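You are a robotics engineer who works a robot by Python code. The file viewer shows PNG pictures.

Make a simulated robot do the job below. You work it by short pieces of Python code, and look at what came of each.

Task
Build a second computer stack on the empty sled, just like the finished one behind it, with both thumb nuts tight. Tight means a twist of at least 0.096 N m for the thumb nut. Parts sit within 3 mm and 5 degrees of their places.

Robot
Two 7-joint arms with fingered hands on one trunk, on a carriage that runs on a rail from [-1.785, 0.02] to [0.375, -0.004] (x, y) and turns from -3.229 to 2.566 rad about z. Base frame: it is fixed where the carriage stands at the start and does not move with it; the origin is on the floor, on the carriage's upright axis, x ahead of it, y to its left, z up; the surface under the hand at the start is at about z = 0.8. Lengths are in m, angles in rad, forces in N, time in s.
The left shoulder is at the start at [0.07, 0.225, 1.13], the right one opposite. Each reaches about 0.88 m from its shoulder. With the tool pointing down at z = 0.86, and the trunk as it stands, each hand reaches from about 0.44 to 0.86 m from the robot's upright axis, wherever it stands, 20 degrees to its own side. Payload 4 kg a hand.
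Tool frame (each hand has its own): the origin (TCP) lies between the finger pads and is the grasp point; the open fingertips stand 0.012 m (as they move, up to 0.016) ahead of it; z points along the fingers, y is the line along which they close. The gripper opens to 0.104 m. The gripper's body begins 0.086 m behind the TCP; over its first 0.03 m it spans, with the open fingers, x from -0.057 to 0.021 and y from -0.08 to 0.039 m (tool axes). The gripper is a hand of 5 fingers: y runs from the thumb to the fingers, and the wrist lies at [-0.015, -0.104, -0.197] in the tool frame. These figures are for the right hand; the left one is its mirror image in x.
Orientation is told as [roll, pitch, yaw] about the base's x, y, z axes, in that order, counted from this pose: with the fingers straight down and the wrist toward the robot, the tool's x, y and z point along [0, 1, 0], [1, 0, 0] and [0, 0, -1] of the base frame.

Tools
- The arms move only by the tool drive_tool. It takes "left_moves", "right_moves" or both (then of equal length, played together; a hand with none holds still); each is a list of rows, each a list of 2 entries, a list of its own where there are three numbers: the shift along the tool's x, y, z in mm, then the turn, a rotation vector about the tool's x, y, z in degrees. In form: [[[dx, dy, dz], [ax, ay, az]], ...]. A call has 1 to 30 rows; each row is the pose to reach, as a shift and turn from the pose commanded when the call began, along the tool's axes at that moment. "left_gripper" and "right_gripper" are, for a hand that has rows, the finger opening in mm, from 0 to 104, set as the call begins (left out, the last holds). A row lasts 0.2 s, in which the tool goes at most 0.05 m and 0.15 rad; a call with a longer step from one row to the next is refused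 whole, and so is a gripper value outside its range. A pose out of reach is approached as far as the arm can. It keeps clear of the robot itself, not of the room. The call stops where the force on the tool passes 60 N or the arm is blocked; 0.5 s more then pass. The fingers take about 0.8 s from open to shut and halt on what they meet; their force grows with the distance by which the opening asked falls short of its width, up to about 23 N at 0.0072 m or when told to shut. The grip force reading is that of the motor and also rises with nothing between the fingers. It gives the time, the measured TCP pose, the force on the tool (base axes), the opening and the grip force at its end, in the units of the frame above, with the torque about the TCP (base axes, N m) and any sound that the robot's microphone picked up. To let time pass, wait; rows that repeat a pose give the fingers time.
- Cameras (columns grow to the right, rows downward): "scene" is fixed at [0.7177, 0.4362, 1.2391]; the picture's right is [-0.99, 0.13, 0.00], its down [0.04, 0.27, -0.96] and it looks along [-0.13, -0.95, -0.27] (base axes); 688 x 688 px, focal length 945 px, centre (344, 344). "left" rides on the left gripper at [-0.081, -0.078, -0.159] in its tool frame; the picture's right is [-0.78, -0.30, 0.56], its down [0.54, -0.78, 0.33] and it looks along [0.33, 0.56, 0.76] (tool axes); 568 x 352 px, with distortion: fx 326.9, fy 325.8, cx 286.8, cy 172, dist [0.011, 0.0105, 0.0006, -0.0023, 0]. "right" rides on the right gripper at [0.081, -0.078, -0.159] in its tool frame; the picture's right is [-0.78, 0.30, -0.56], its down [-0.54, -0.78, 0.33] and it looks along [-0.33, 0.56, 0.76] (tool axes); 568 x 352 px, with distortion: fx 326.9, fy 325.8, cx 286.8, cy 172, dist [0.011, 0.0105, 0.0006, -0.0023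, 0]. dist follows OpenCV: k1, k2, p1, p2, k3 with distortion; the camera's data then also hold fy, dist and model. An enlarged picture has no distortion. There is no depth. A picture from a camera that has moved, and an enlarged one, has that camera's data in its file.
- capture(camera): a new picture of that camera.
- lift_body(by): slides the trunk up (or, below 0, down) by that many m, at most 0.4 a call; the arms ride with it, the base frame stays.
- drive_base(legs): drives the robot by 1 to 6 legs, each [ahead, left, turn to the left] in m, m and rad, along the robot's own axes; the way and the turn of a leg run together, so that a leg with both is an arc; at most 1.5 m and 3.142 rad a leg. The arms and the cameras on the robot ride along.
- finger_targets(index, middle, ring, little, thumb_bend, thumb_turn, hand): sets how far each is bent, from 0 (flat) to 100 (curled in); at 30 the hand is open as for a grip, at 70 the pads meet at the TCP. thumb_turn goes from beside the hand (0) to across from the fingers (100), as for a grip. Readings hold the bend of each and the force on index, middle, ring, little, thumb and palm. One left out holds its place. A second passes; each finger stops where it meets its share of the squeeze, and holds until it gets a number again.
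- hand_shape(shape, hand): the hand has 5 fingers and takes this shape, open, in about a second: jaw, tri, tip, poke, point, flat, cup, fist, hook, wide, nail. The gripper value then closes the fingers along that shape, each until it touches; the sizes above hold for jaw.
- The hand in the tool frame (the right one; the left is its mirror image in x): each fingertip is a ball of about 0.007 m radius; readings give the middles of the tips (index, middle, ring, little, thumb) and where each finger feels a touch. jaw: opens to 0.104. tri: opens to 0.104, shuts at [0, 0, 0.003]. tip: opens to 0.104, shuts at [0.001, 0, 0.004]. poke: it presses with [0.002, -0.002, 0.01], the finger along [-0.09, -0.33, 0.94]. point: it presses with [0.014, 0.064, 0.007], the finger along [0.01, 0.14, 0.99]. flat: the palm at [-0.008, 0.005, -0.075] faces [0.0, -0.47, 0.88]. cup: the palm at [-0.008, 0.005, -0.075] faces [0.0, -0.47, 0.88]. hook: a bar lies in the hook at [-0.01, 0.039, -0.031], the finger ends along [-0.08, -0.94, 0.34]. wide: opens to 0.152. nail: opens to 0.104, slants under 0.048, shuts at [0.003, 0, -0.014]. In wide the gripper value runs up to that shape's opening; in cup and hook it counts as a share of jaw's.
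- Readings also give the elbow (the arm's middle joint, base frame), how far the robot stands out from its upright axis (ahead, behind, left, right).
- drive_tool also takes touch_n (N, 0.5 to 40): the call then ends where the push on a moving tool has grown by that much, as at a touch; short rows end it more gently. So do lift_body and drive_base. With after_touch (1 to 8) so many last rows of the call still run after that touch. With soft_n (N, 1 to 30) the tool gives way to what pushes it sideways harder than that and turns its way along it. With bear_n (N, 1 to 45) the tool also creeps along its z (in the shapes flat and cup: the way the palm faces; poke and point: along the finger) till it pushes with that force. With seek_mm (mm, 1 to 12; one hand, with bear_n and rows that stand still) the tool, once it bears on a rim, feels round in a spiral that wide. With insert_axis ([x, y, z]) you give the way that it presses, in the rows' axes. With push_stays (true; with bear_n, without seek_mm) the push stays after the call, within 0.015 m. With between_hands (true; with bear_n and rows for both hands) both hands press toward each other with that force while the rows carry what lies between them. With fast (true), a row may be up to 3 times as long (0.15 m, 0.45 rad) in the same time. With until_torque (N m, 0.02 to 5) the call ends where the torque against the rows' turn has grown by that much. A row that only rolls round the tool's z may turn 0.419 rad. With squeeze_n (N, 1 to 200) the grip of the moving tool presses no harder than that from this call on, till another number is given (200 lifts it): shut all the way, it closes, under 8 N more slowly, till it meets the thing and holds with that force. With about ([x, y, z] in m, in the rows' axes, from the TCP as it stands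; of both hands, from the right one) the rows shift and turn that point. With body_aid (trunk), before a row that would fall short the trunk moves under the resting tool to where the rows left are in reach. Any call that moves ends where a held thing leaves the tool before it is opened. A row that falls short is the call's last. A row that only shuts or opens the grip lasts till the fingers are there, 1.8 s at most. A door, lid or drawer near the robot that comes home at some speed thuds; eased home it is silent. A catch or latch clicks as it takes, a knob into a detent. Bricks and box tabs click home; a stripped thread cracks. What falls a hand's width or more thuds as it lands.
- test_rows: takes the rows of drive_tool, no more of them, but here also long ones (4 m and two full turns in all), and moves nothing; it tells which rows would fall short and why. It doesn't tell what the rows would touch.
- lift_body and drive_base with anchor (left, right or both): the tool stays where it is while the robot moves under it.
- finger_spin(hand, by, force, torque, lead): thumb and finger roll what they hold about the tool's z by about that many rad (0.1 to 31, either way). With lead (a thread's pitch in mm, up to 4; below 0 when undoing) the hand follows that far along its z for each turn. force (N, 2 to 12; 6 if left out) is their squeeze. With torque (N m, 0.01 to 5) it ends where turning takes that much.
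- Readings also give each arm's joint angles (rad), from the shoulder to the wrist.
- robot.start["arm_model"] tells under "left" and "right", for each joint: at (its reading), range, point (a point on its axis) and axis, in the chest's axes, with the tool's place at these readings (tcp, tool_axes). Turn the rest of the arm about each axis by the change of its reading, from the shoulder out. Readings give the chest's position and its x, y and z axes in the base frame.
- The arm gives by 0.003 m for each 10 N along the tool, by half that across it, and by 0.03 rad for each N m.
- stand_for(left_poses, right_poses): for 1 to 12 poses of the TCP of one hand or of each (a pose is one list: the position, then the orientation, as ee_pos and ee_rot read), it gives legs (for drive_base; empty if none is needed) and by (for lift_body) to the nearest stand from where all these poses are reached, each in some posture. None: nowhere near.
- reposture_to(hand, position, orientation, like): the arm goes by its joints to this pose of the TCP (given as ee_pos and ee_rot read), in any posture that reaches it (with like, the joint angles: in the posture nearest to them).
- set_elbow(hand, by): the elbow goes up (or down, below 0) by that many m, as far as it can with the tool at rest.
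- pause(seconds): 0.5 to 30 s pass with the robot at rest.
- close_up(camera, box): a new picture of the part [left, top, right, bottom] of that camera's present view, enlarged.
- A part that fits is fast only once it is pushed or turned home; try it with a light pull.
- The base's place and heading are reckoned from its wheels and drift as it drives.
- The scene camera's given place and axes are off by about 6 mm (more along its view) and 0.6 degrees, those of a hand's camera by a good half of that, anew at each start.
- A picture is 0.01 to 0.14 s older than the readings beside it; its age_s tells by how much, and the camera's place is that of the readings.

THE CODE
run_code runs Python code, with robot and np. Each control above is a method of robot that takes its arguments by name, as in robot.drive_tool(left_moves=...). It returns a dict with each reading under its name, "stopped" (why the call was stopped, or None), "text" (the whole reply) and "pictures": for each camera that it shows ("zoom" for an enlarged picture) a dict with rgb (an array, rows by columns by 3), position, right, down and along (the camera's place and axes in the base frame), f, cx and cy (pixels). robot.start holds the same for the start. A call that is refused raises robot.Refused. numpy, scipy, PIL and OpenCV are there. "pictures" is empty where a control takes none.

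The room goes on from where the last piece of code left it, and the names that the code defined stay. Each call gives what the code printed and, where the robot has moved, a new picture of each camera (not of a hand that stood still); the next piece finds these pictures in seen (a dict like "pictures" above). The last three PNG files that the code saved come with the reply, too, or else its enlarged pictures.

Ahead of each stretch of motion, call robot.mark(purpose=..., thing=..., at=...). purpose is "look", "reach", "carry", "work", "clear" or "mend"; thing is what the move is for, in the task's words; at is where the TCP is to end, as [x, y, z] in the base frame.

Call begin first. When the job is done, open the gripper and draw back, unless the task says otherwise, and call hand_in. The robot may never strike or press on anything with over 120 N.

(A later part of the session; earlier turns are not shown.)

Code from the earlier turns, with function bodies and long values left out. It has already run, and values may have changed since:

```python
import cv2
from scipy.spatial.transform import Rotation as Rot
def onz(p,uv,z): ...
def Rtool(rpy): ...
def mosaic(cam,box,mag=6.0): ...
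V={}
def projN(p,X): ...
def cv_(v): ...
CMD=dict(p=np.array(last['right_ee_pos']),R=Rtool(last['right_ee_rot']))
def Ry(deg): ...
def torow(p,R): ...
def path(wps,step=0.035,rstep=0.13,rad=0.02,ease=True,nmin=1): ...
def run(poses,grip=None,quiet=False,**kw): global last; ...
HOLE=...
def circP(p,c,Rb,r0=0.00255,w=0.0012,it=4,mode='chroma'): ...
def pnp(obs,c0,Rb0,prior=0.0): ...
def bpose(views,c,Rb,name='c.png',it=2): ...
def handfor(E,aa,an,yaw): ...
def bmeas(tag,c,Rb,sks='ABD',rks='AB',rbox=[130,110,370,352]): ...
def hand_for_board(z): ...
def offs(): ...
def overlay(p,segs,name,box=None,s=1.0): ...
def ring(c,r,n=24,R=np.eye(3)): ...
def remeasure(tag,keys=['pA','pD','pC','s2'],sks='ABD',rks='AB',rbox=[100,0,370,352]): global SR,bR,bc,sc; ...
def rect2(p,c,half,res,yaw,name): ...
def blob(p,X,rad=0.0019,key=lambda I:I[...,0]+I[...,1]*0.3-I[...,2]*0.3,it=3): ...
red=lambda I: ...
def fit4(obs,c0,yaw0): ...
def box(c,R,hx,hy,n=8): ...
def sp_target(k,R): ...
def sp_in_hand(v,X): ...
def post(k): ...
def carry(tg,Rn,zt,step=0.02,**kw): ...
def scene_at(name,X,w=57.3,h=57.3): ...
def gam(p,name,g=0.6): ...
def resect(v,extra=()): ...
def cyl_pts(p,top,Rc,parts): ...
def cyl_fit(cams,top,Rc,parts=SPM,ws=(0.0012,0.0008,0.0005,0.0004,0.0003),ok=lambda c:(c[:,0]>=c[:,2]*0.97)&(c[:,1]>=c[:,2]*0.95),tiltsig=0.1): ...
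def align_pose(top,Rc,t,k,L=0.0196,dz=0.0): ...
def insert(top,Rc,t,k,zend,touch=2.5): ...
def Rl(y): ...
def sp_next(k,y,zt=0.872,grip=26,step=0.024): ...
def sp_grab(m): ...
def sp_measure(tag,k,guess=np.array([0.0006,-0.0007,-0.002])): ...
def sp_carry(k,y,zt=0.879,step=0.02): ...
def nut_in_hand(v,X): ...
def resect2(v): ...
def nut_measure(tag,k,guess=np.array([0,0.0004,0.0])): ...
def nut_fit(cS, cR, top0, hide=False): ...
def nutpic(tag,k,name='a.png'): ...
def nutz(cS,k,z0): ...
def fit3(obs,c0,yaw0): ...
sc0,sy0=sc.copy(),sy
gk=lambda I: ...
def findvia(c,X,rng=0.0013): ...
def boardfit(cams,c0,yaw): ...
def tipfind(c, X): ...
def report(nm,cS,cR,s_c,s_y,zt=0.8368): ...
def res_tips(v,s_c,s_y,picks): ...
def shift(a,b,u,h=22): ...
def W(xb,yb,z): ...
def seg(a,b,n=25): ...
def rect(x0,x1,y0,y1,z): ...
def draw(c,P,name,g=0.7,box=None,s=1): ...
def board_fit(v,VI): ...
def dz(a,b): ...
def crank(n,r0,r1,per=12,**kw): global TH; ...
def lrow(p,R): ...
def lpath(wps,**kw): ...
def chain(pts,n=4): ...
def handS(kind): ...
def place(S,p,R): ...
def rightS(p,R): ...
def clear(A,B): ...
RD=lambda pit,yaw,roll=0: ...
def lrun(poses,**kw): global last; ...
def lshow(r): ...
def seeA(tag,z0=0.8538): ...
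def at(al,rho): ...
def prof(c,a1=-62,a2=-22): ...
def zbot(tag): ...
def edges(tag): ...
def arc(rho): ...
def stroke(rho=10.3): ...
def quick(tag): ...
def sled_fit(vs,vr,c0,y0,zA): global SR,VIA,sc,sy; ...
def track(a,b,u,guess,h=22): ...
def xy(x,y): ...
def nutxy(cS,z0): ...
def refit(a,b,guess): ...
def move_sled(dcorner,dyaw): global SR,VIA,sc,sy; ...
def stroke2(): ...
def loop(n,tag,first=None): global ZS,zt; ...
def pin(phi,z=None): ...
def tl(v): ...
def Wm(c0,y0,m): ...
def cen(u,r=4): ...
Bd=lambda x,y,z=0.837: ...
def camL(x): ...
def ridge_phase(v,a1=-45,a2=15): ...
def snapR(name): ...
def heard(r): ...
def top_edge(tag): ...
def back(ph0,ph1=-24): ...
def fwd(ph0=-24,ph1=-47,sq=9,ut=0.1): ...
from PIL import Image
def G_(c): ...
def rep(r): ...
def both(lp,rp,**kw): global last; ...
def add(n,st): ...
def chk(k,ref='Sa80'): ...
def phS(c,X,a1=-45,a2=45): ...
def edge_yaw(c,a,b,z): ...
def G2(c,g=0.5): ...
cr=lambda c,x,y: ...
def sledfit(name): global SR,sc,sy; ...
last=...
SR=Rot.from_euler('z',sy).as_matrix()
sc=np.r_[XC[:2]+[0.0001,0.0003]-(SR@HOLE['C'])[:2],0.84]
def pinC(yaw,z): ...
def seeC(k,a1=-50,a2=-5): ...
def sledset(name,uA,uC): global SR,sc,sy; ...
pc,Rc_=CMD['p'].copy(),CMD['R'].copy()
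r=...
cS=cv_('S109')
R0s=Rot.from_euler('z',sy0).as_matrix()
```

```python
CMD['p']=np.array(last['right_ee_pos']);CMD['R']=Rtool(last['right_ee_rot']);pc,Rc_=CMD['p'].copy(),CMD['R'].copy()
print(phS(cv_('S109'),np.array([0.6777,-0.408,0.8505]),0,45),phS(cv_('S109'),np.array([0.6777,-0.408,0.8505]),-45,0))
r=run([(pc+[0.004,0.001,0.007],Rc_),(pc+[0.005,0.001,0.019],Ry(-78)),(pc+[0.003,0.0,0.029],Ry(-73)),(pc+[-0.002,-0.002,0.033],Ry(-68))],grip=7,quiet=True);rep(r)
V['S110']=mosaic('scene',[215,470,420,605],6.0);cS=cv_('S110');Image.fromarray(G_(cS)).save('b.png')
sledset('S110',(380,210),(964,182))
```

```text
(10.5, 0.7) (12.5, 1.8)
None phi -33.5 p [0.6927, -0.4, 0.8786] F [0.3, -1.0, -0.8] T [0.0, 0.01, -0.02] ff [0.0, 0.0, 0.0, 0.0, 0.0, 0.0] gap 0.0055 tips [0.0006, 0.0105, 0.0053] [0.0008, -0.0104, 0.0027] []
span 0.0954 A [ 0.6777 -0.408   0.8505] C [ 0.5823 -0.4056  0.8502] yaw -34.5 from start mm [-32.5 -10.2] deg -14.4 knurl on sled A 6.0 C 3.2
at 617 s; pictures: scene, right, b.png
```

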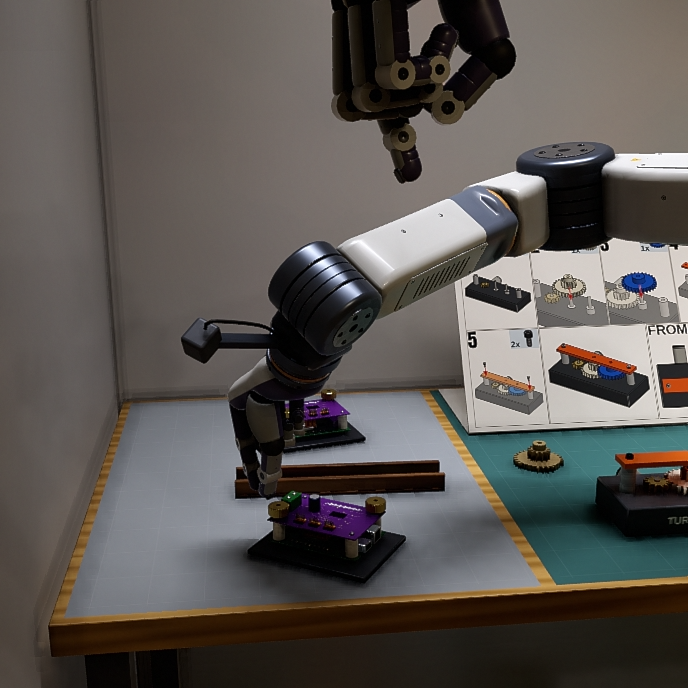

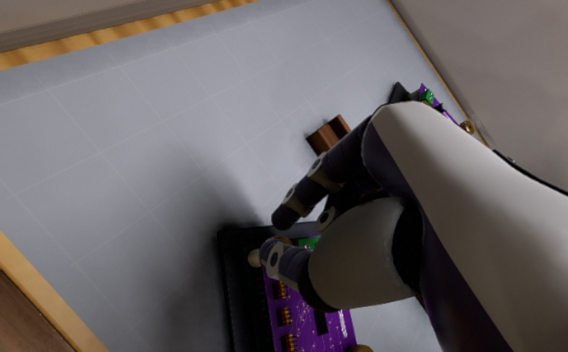

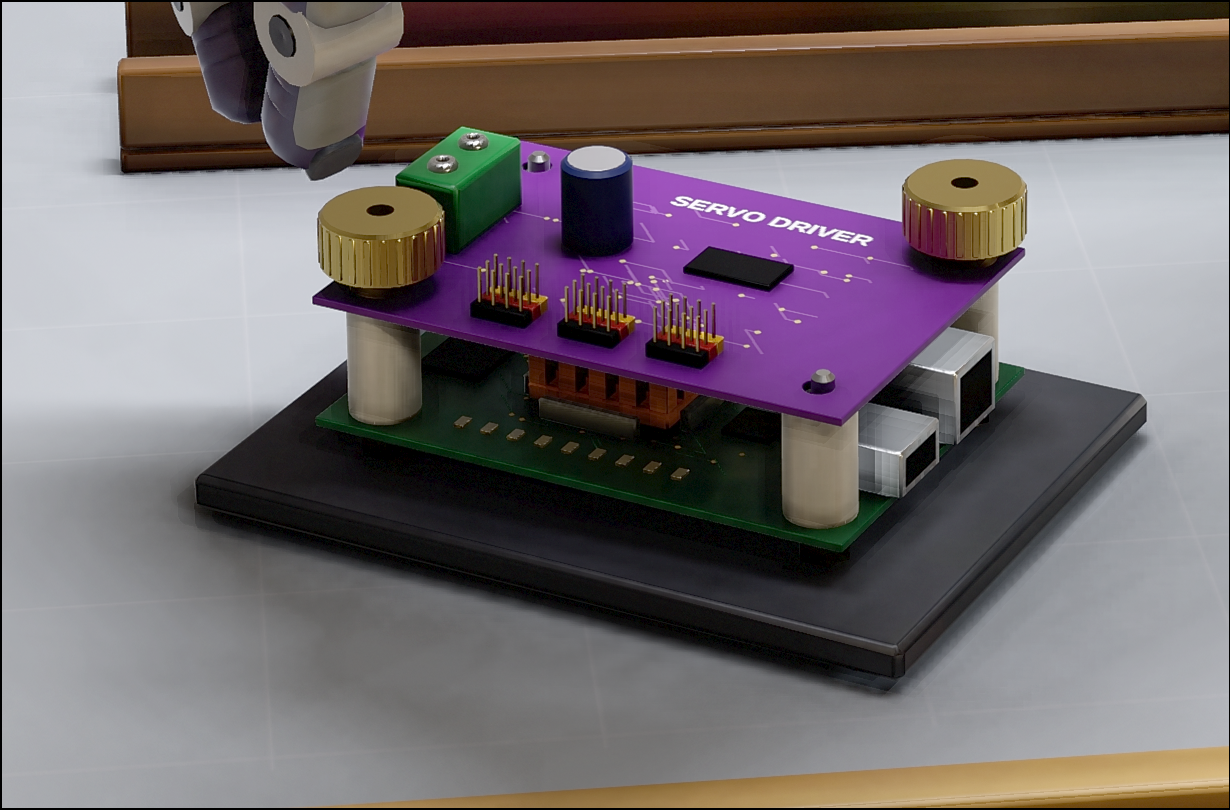

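```python
print('rack front',onz(cS,np.array([121,171.]),0.8003),onz(cS,np.array([1200,134.]),0.8003),'plate rear corner',W(60,-47,0.8))
CMD['p']=np.array(last['right_ee_pos'])
robot.mark(purpose="mend", thing="sled", at=[float(post('C')[0]),float(post('C')[1]),0.861])
ps=path([pinC(-9,0.877),pinC(-6,0.861)],step=0.025,rad=0.012,rstep=0.14)
t_=robot.test_rows(right_moves=[torow(*q) for q in ps+[(ps[-1][0]+[0.036,-0.003,-0.01],ps[-1][1])]])['text'];print(t_)
if 'every row' in t_:
    r=run(ps,grip=25,quiet=True);rep(r);nh=seeC('111')
```

```text
rack front [ 0.7189 -0.5399  0.8003] [ 0.5176 -0.5277  0.8003] plate rear corner [ 0.6529 -0.4792  0.8   ]
every row is in reach
right fingertips at the last pose, as now bent (base frame): [[0.629, -0.408, 0.847], [0.614, -0.416, 0.899], [0.61, -0.432, 0.907], [0.608, -0.442, 0.914], [0.608, -0.406, 0.849]]
None phi 28.5 p [0.5827, -0.4036, 0.8616] F [0.3, 0.2, -1.1] T [-0.02, 0.03, 0.01] ff [0.1, 0.0, 0.0, 0.0, 0.0, 0.0] gap 0.0266 tips [-0.0003, 0.0195, 0.0041] [0.0, -0.0204, 0.003] []
C phase 2.7 nut [-2.2 -1.  11.2]
at 619 s; pictures: scene, right, 1515_zoom.png
```

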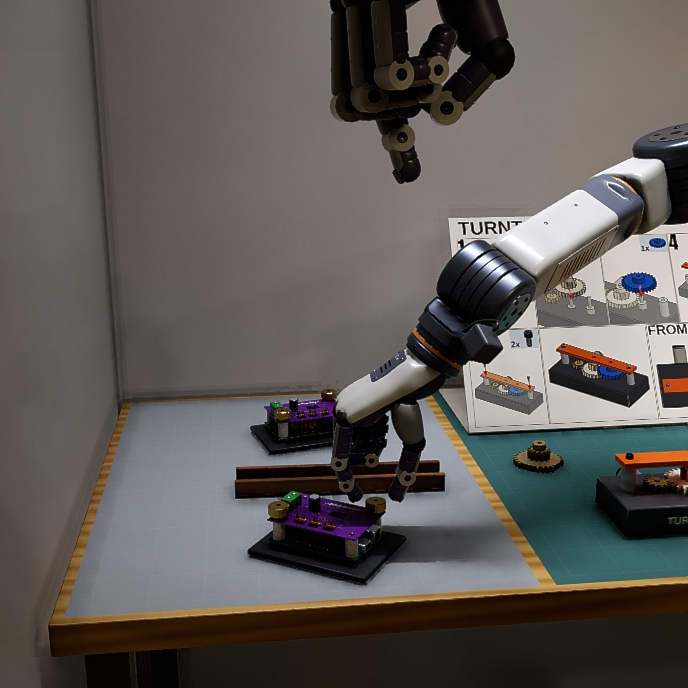

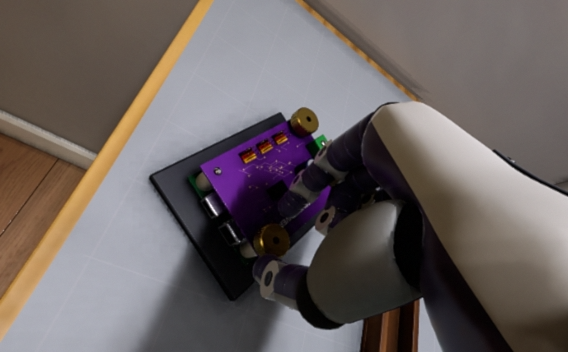

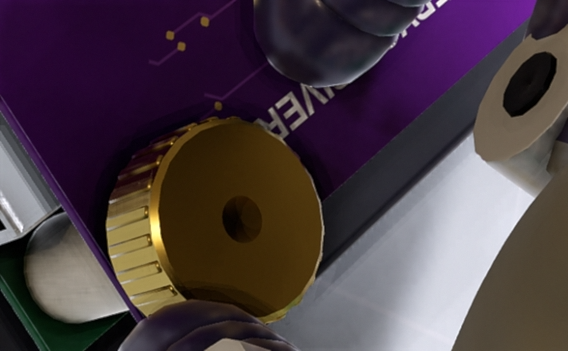

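```python
CMD['p']=CMD['p']-CMD['R']@np.array([-1.9,-0.8,0])*0.001
r=run([pinC(-6,z) for z in (0.858,0.854,0.8518,0.8518)],quiet=True);rep(r)
nh=seeC('112')
if abs(nh[0])<2.5 and abs(nh[1])<3 and not r['stopped']:
    CMD['p']=CMD['p']-CMD['R']@np.array([nh[0],nh[1],0])*0.001*0.7
    r=run([pinC(-6,0.8518)]*3,grip=8,squeeze_n=4,quiet=True);rep(r)
    pc=CMD['p'].copy();dv=np.array([0.036,-0.006,0])
    robot.mark(purpose="mend", thing="sled", at=(pc+dv).tolist())
    r=run([(pc+dv*s,Ry(-6)) for s in (0.06,0.19,0.35,0.52,0.69,0.84,0.95,1.0)],quiet=True);rep(r);print(r.get('right_touch'))
V['S113']=mosaic('scene',[195,470,400,605],6.0);cS=cv_('S113');Image.fromarray(G_(cS)).save('b.png')
```

```text
None phi 28.4 p [0.5818, -0.4061, 0.8533] F [0.5, -0.1, 0.7] T [-0.04, -0.02, 0.02] ff [0.0, 0.0, 0.0, 0.0, 0.0, 0.0] gap 0.0266 tips [-0.0003, 0.0195, 0.0041] [0.0, -0.0204, 0.003] []
C phase 2.9 nut [-0.2 -0.4  2.8]
None phi 28.4 p [0.5813, -0.4062, 0.8535] F [-0.4, -0.3, 0.0] T [0.0, 0.03, -0.04] ff [3.0, 0.0, 0.0, 0.1, 3.6, 0.0] gap 0.0157 tips [0.0003, 0.0149, 0.0044] [0.0004, -0.0165, 0.0032] []
None phi 28.4 p [0.6154, -0.4122, 0.8527] F [-4.9, 0.5, 0.7] T [0.01, 0.07, 0.02] ff [0.7, 0.0, 0.1, 0.0, 6.3, 0.0] gap 0.0159 tips [0.0011, 0.0119, 0.0036] [-0.0001, -0.019, 0.004] []
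[[0.0007, 0.0056, 0.0032], None, None, None, [-0.0016, -0.013, 0.0039]]
at 624 s; pictures: scene, right, b.png
```

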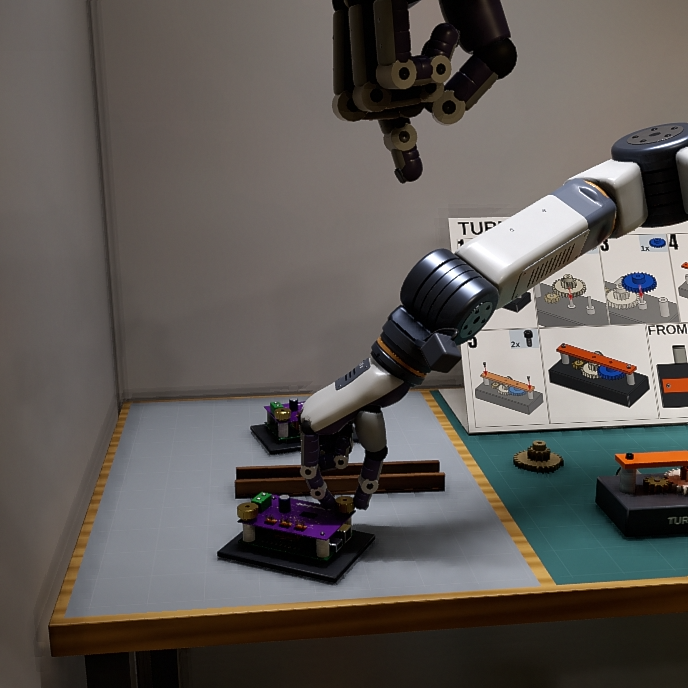

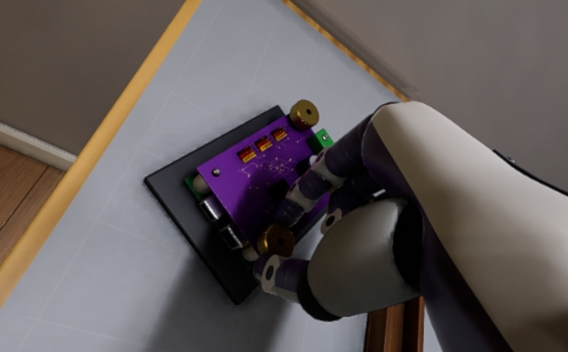

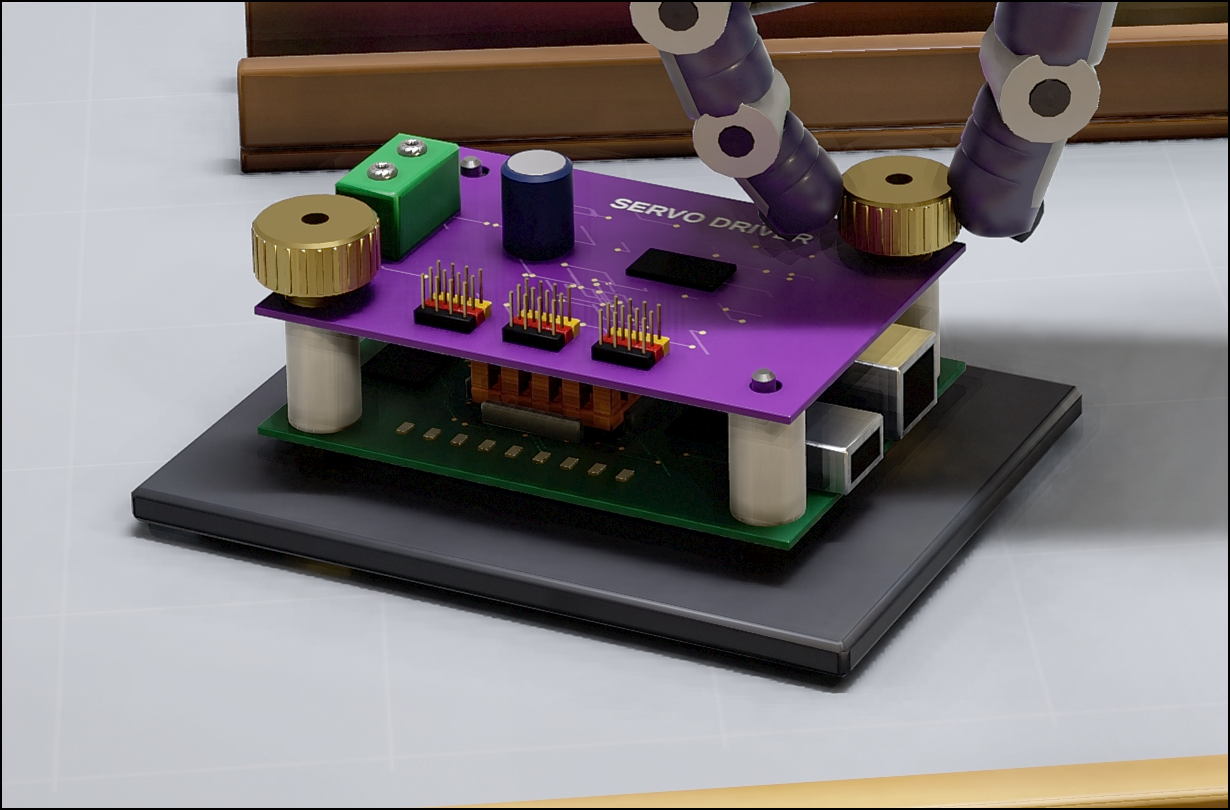

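```python
pc,Rc_=CMD['p'].copy(),CMD['R'].copy()
pE=np.array([0.53,-0.37,0.99])
robot.mark(purpose="clear", thing="computer stack", at=pE.tolist())
ps=[(pc+[-0.002,0,0.001],Rc_),(pc+[-0.003,0,0.009],Rc_),(pc+[-0.004,0,0.028],Rc_)]
sv=dict(CMD);CMD['p']=ps[-1][0]
ps+=path([(pc+[-0.015,0.005,0.075],Rc_),(pE,Ry(-15))],step=0.04,rad=0.03)
CMD.update(sv)
print(robot.test_rows(right_moves=[torow(*q) for q in ps])['text'].split('\n')[0])
r=run(ps,grip=36,quiet=True);rep(r)
V['S114']=mosaic('scene',[195,470,400,605],6.0);cS=cv_('S114');Image.fromarray(G_(cS)).save('b.png')
sledset('S114',(314,218),(898,178))
V['S115']=mosaic('scene',[240,375,380,465],6.0);Image.fromarray(G_(cv_('S115'))).resize((1260,810),Image.BICUBIC).save('a.png')
```

```text
every row is in reach
None phi 19.3 p [0.5301, -0.3683, 0.9898] F [0.0, 0.9, 0.2] T [0.0, -0.04, -0.02] ff [0.0, 0.0, 0.1, 0.0, 0.0, 0.0] gap 0.0355 tips [-0.0003, 0.0247, 0.0037] [0.0, -0.0257, 0.0028] []
span 0.0954 A [ 0.7076 -0.4091  0.8505] C [ 0.6122 -0.4114  0.8502] yaw -31.7 from start mm [ -2.6 -13.7] deg -11.6 knurl on sled A 5.8 C 3.4
at 626 s; pictures: scene, right, b.png, a.png
```

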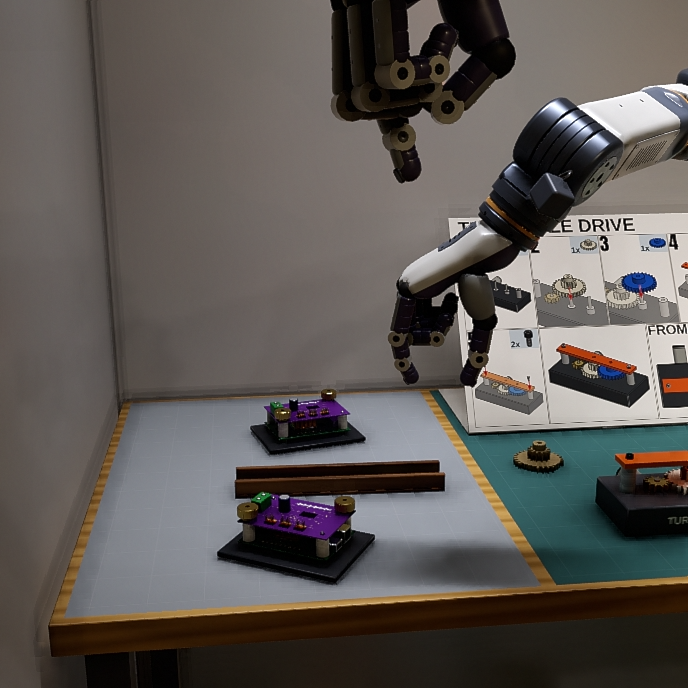

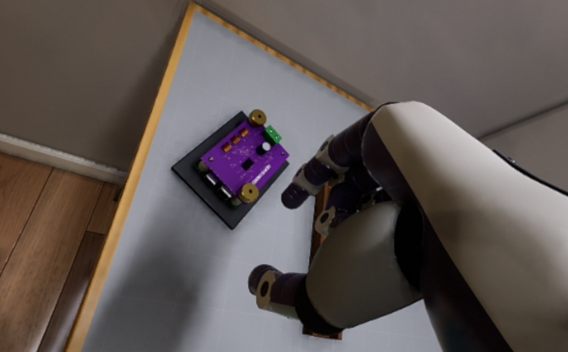

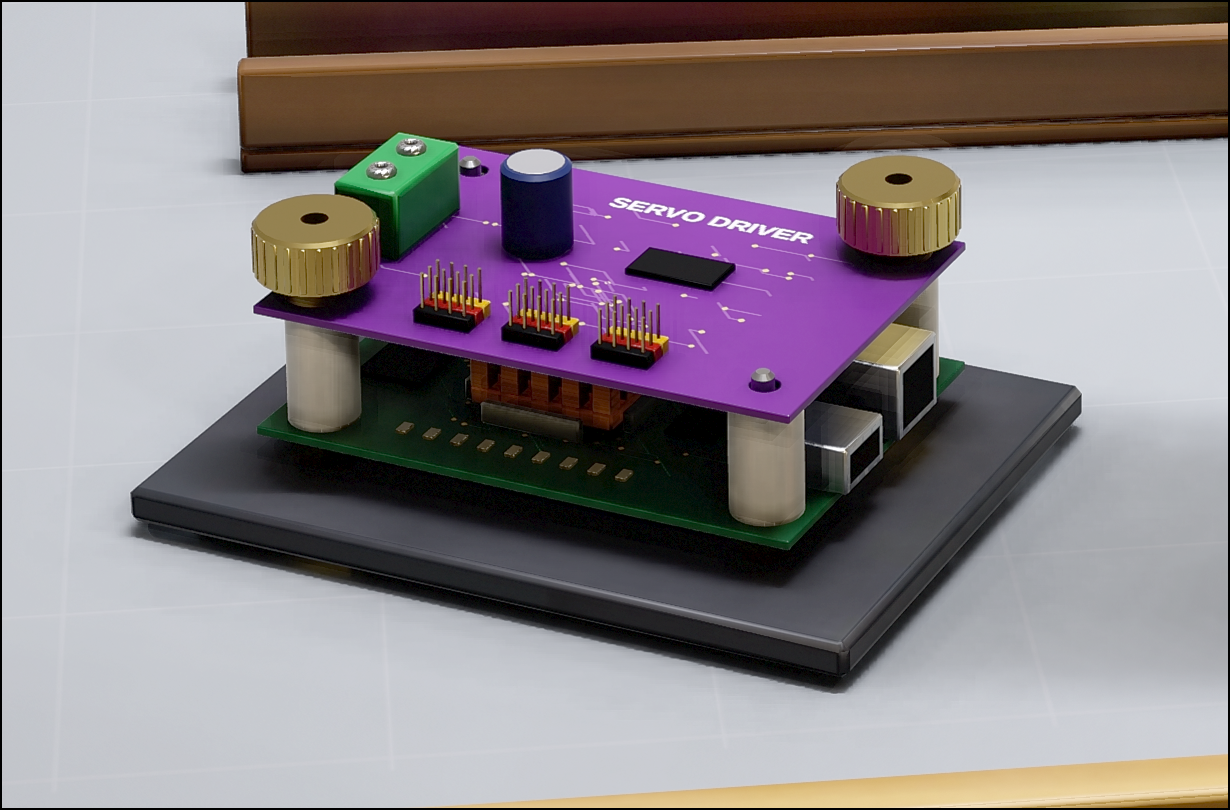

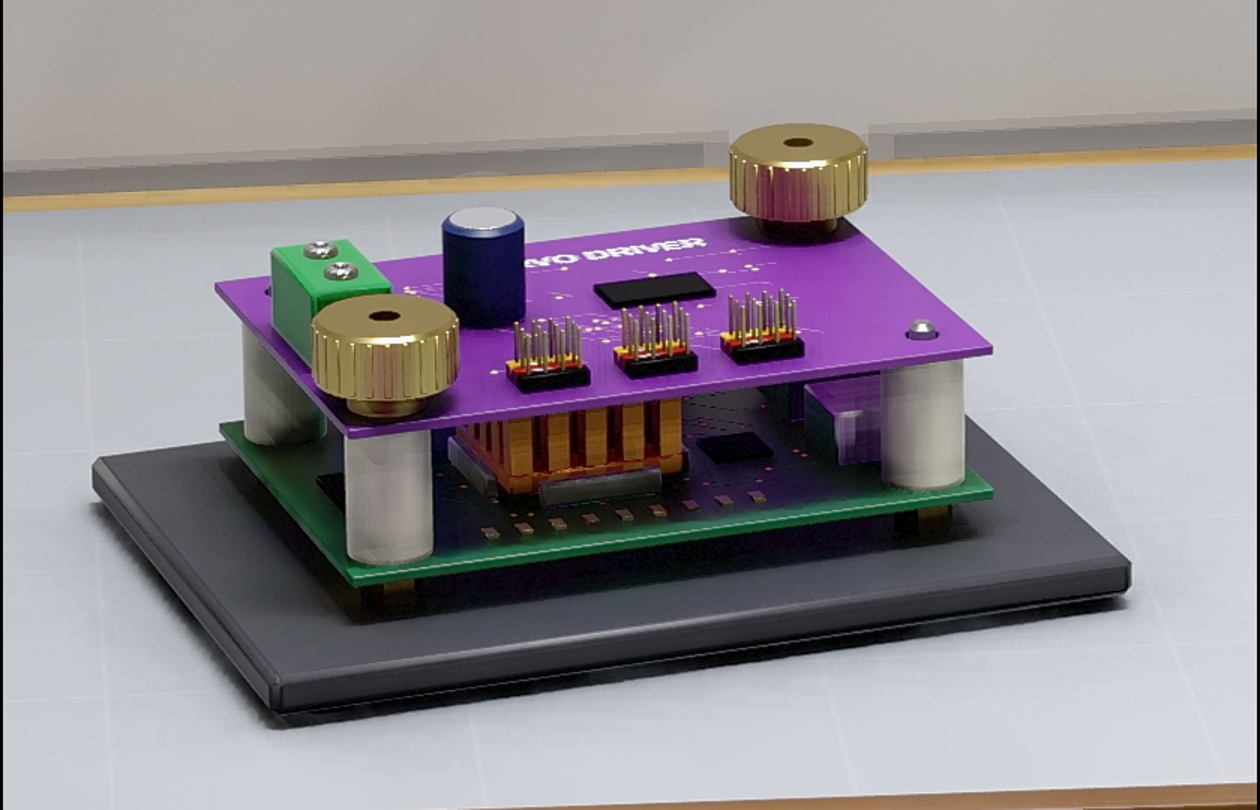

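```python
c=cv_('S114');tb=lambda X:np.round((SR.T@(X-sc))[:2]*1000,1)
for nm,u,z in [('purple A',(254,308),0.8370),('purple D',(789,417),0.8370),('purple C',(963,243),0.8370),('green A',(258,430),0.8125),('green D',(788,545),0.8125),('green C',(965,362),0.8125)]:
    print(nm,tb(onz(c,np.array(u,float),z)))
im=G2(c,0.5).copy()
x,y=440,330;A_=cv2.resize(im[y:y+130,x:x+230],None,fx=4,fy=4,interpolation=cv2.INTER_CUBIC)
c2=cv_('S115');x,y=270,240;B_=cv2.resize(G2(c2,0.5)[y:y+130,x:x+230],None,fx=4,fy=4,interpolation=cv2.INTER_CUBIC)
Image.fromarray(np.vstack([A_,B_])).save('a.png')
z=robot.close_up(camera='right',box=[165,100,305,235])['pictures']['zoom'];Image.fromarray(G2(z,0.6)).save('b.png')
```

```text
purple A [46.9 34. ]
purple D [-48.5  33.7]
purple C [-48.2 -33.8]
green A [50.  29.2]
green D [-46.   29.5]
green C [-46.  -39.4]
at 626 s; pictures: a.png, b.png
```

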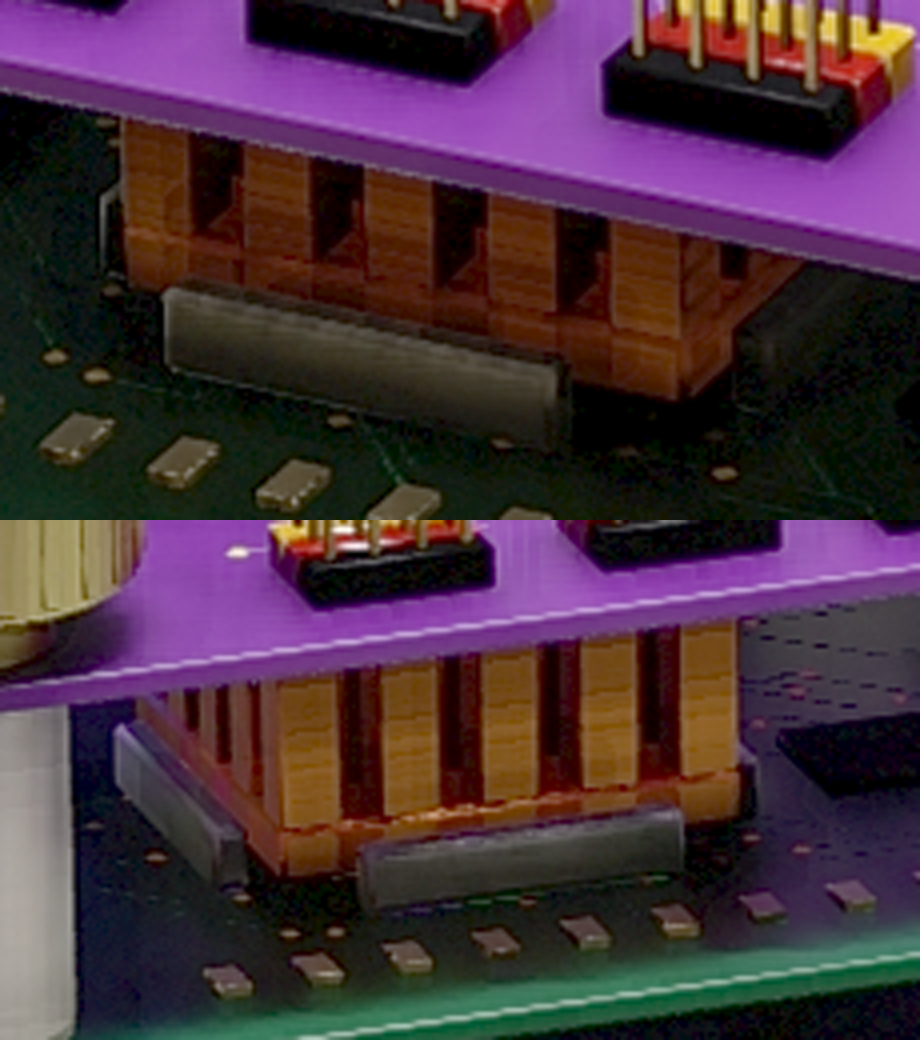

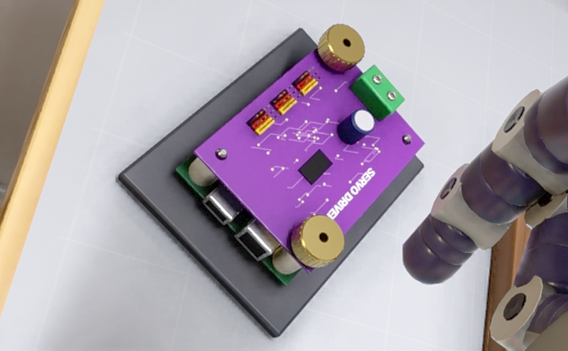

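Request:
hand_in()

```text
Handed in.
```

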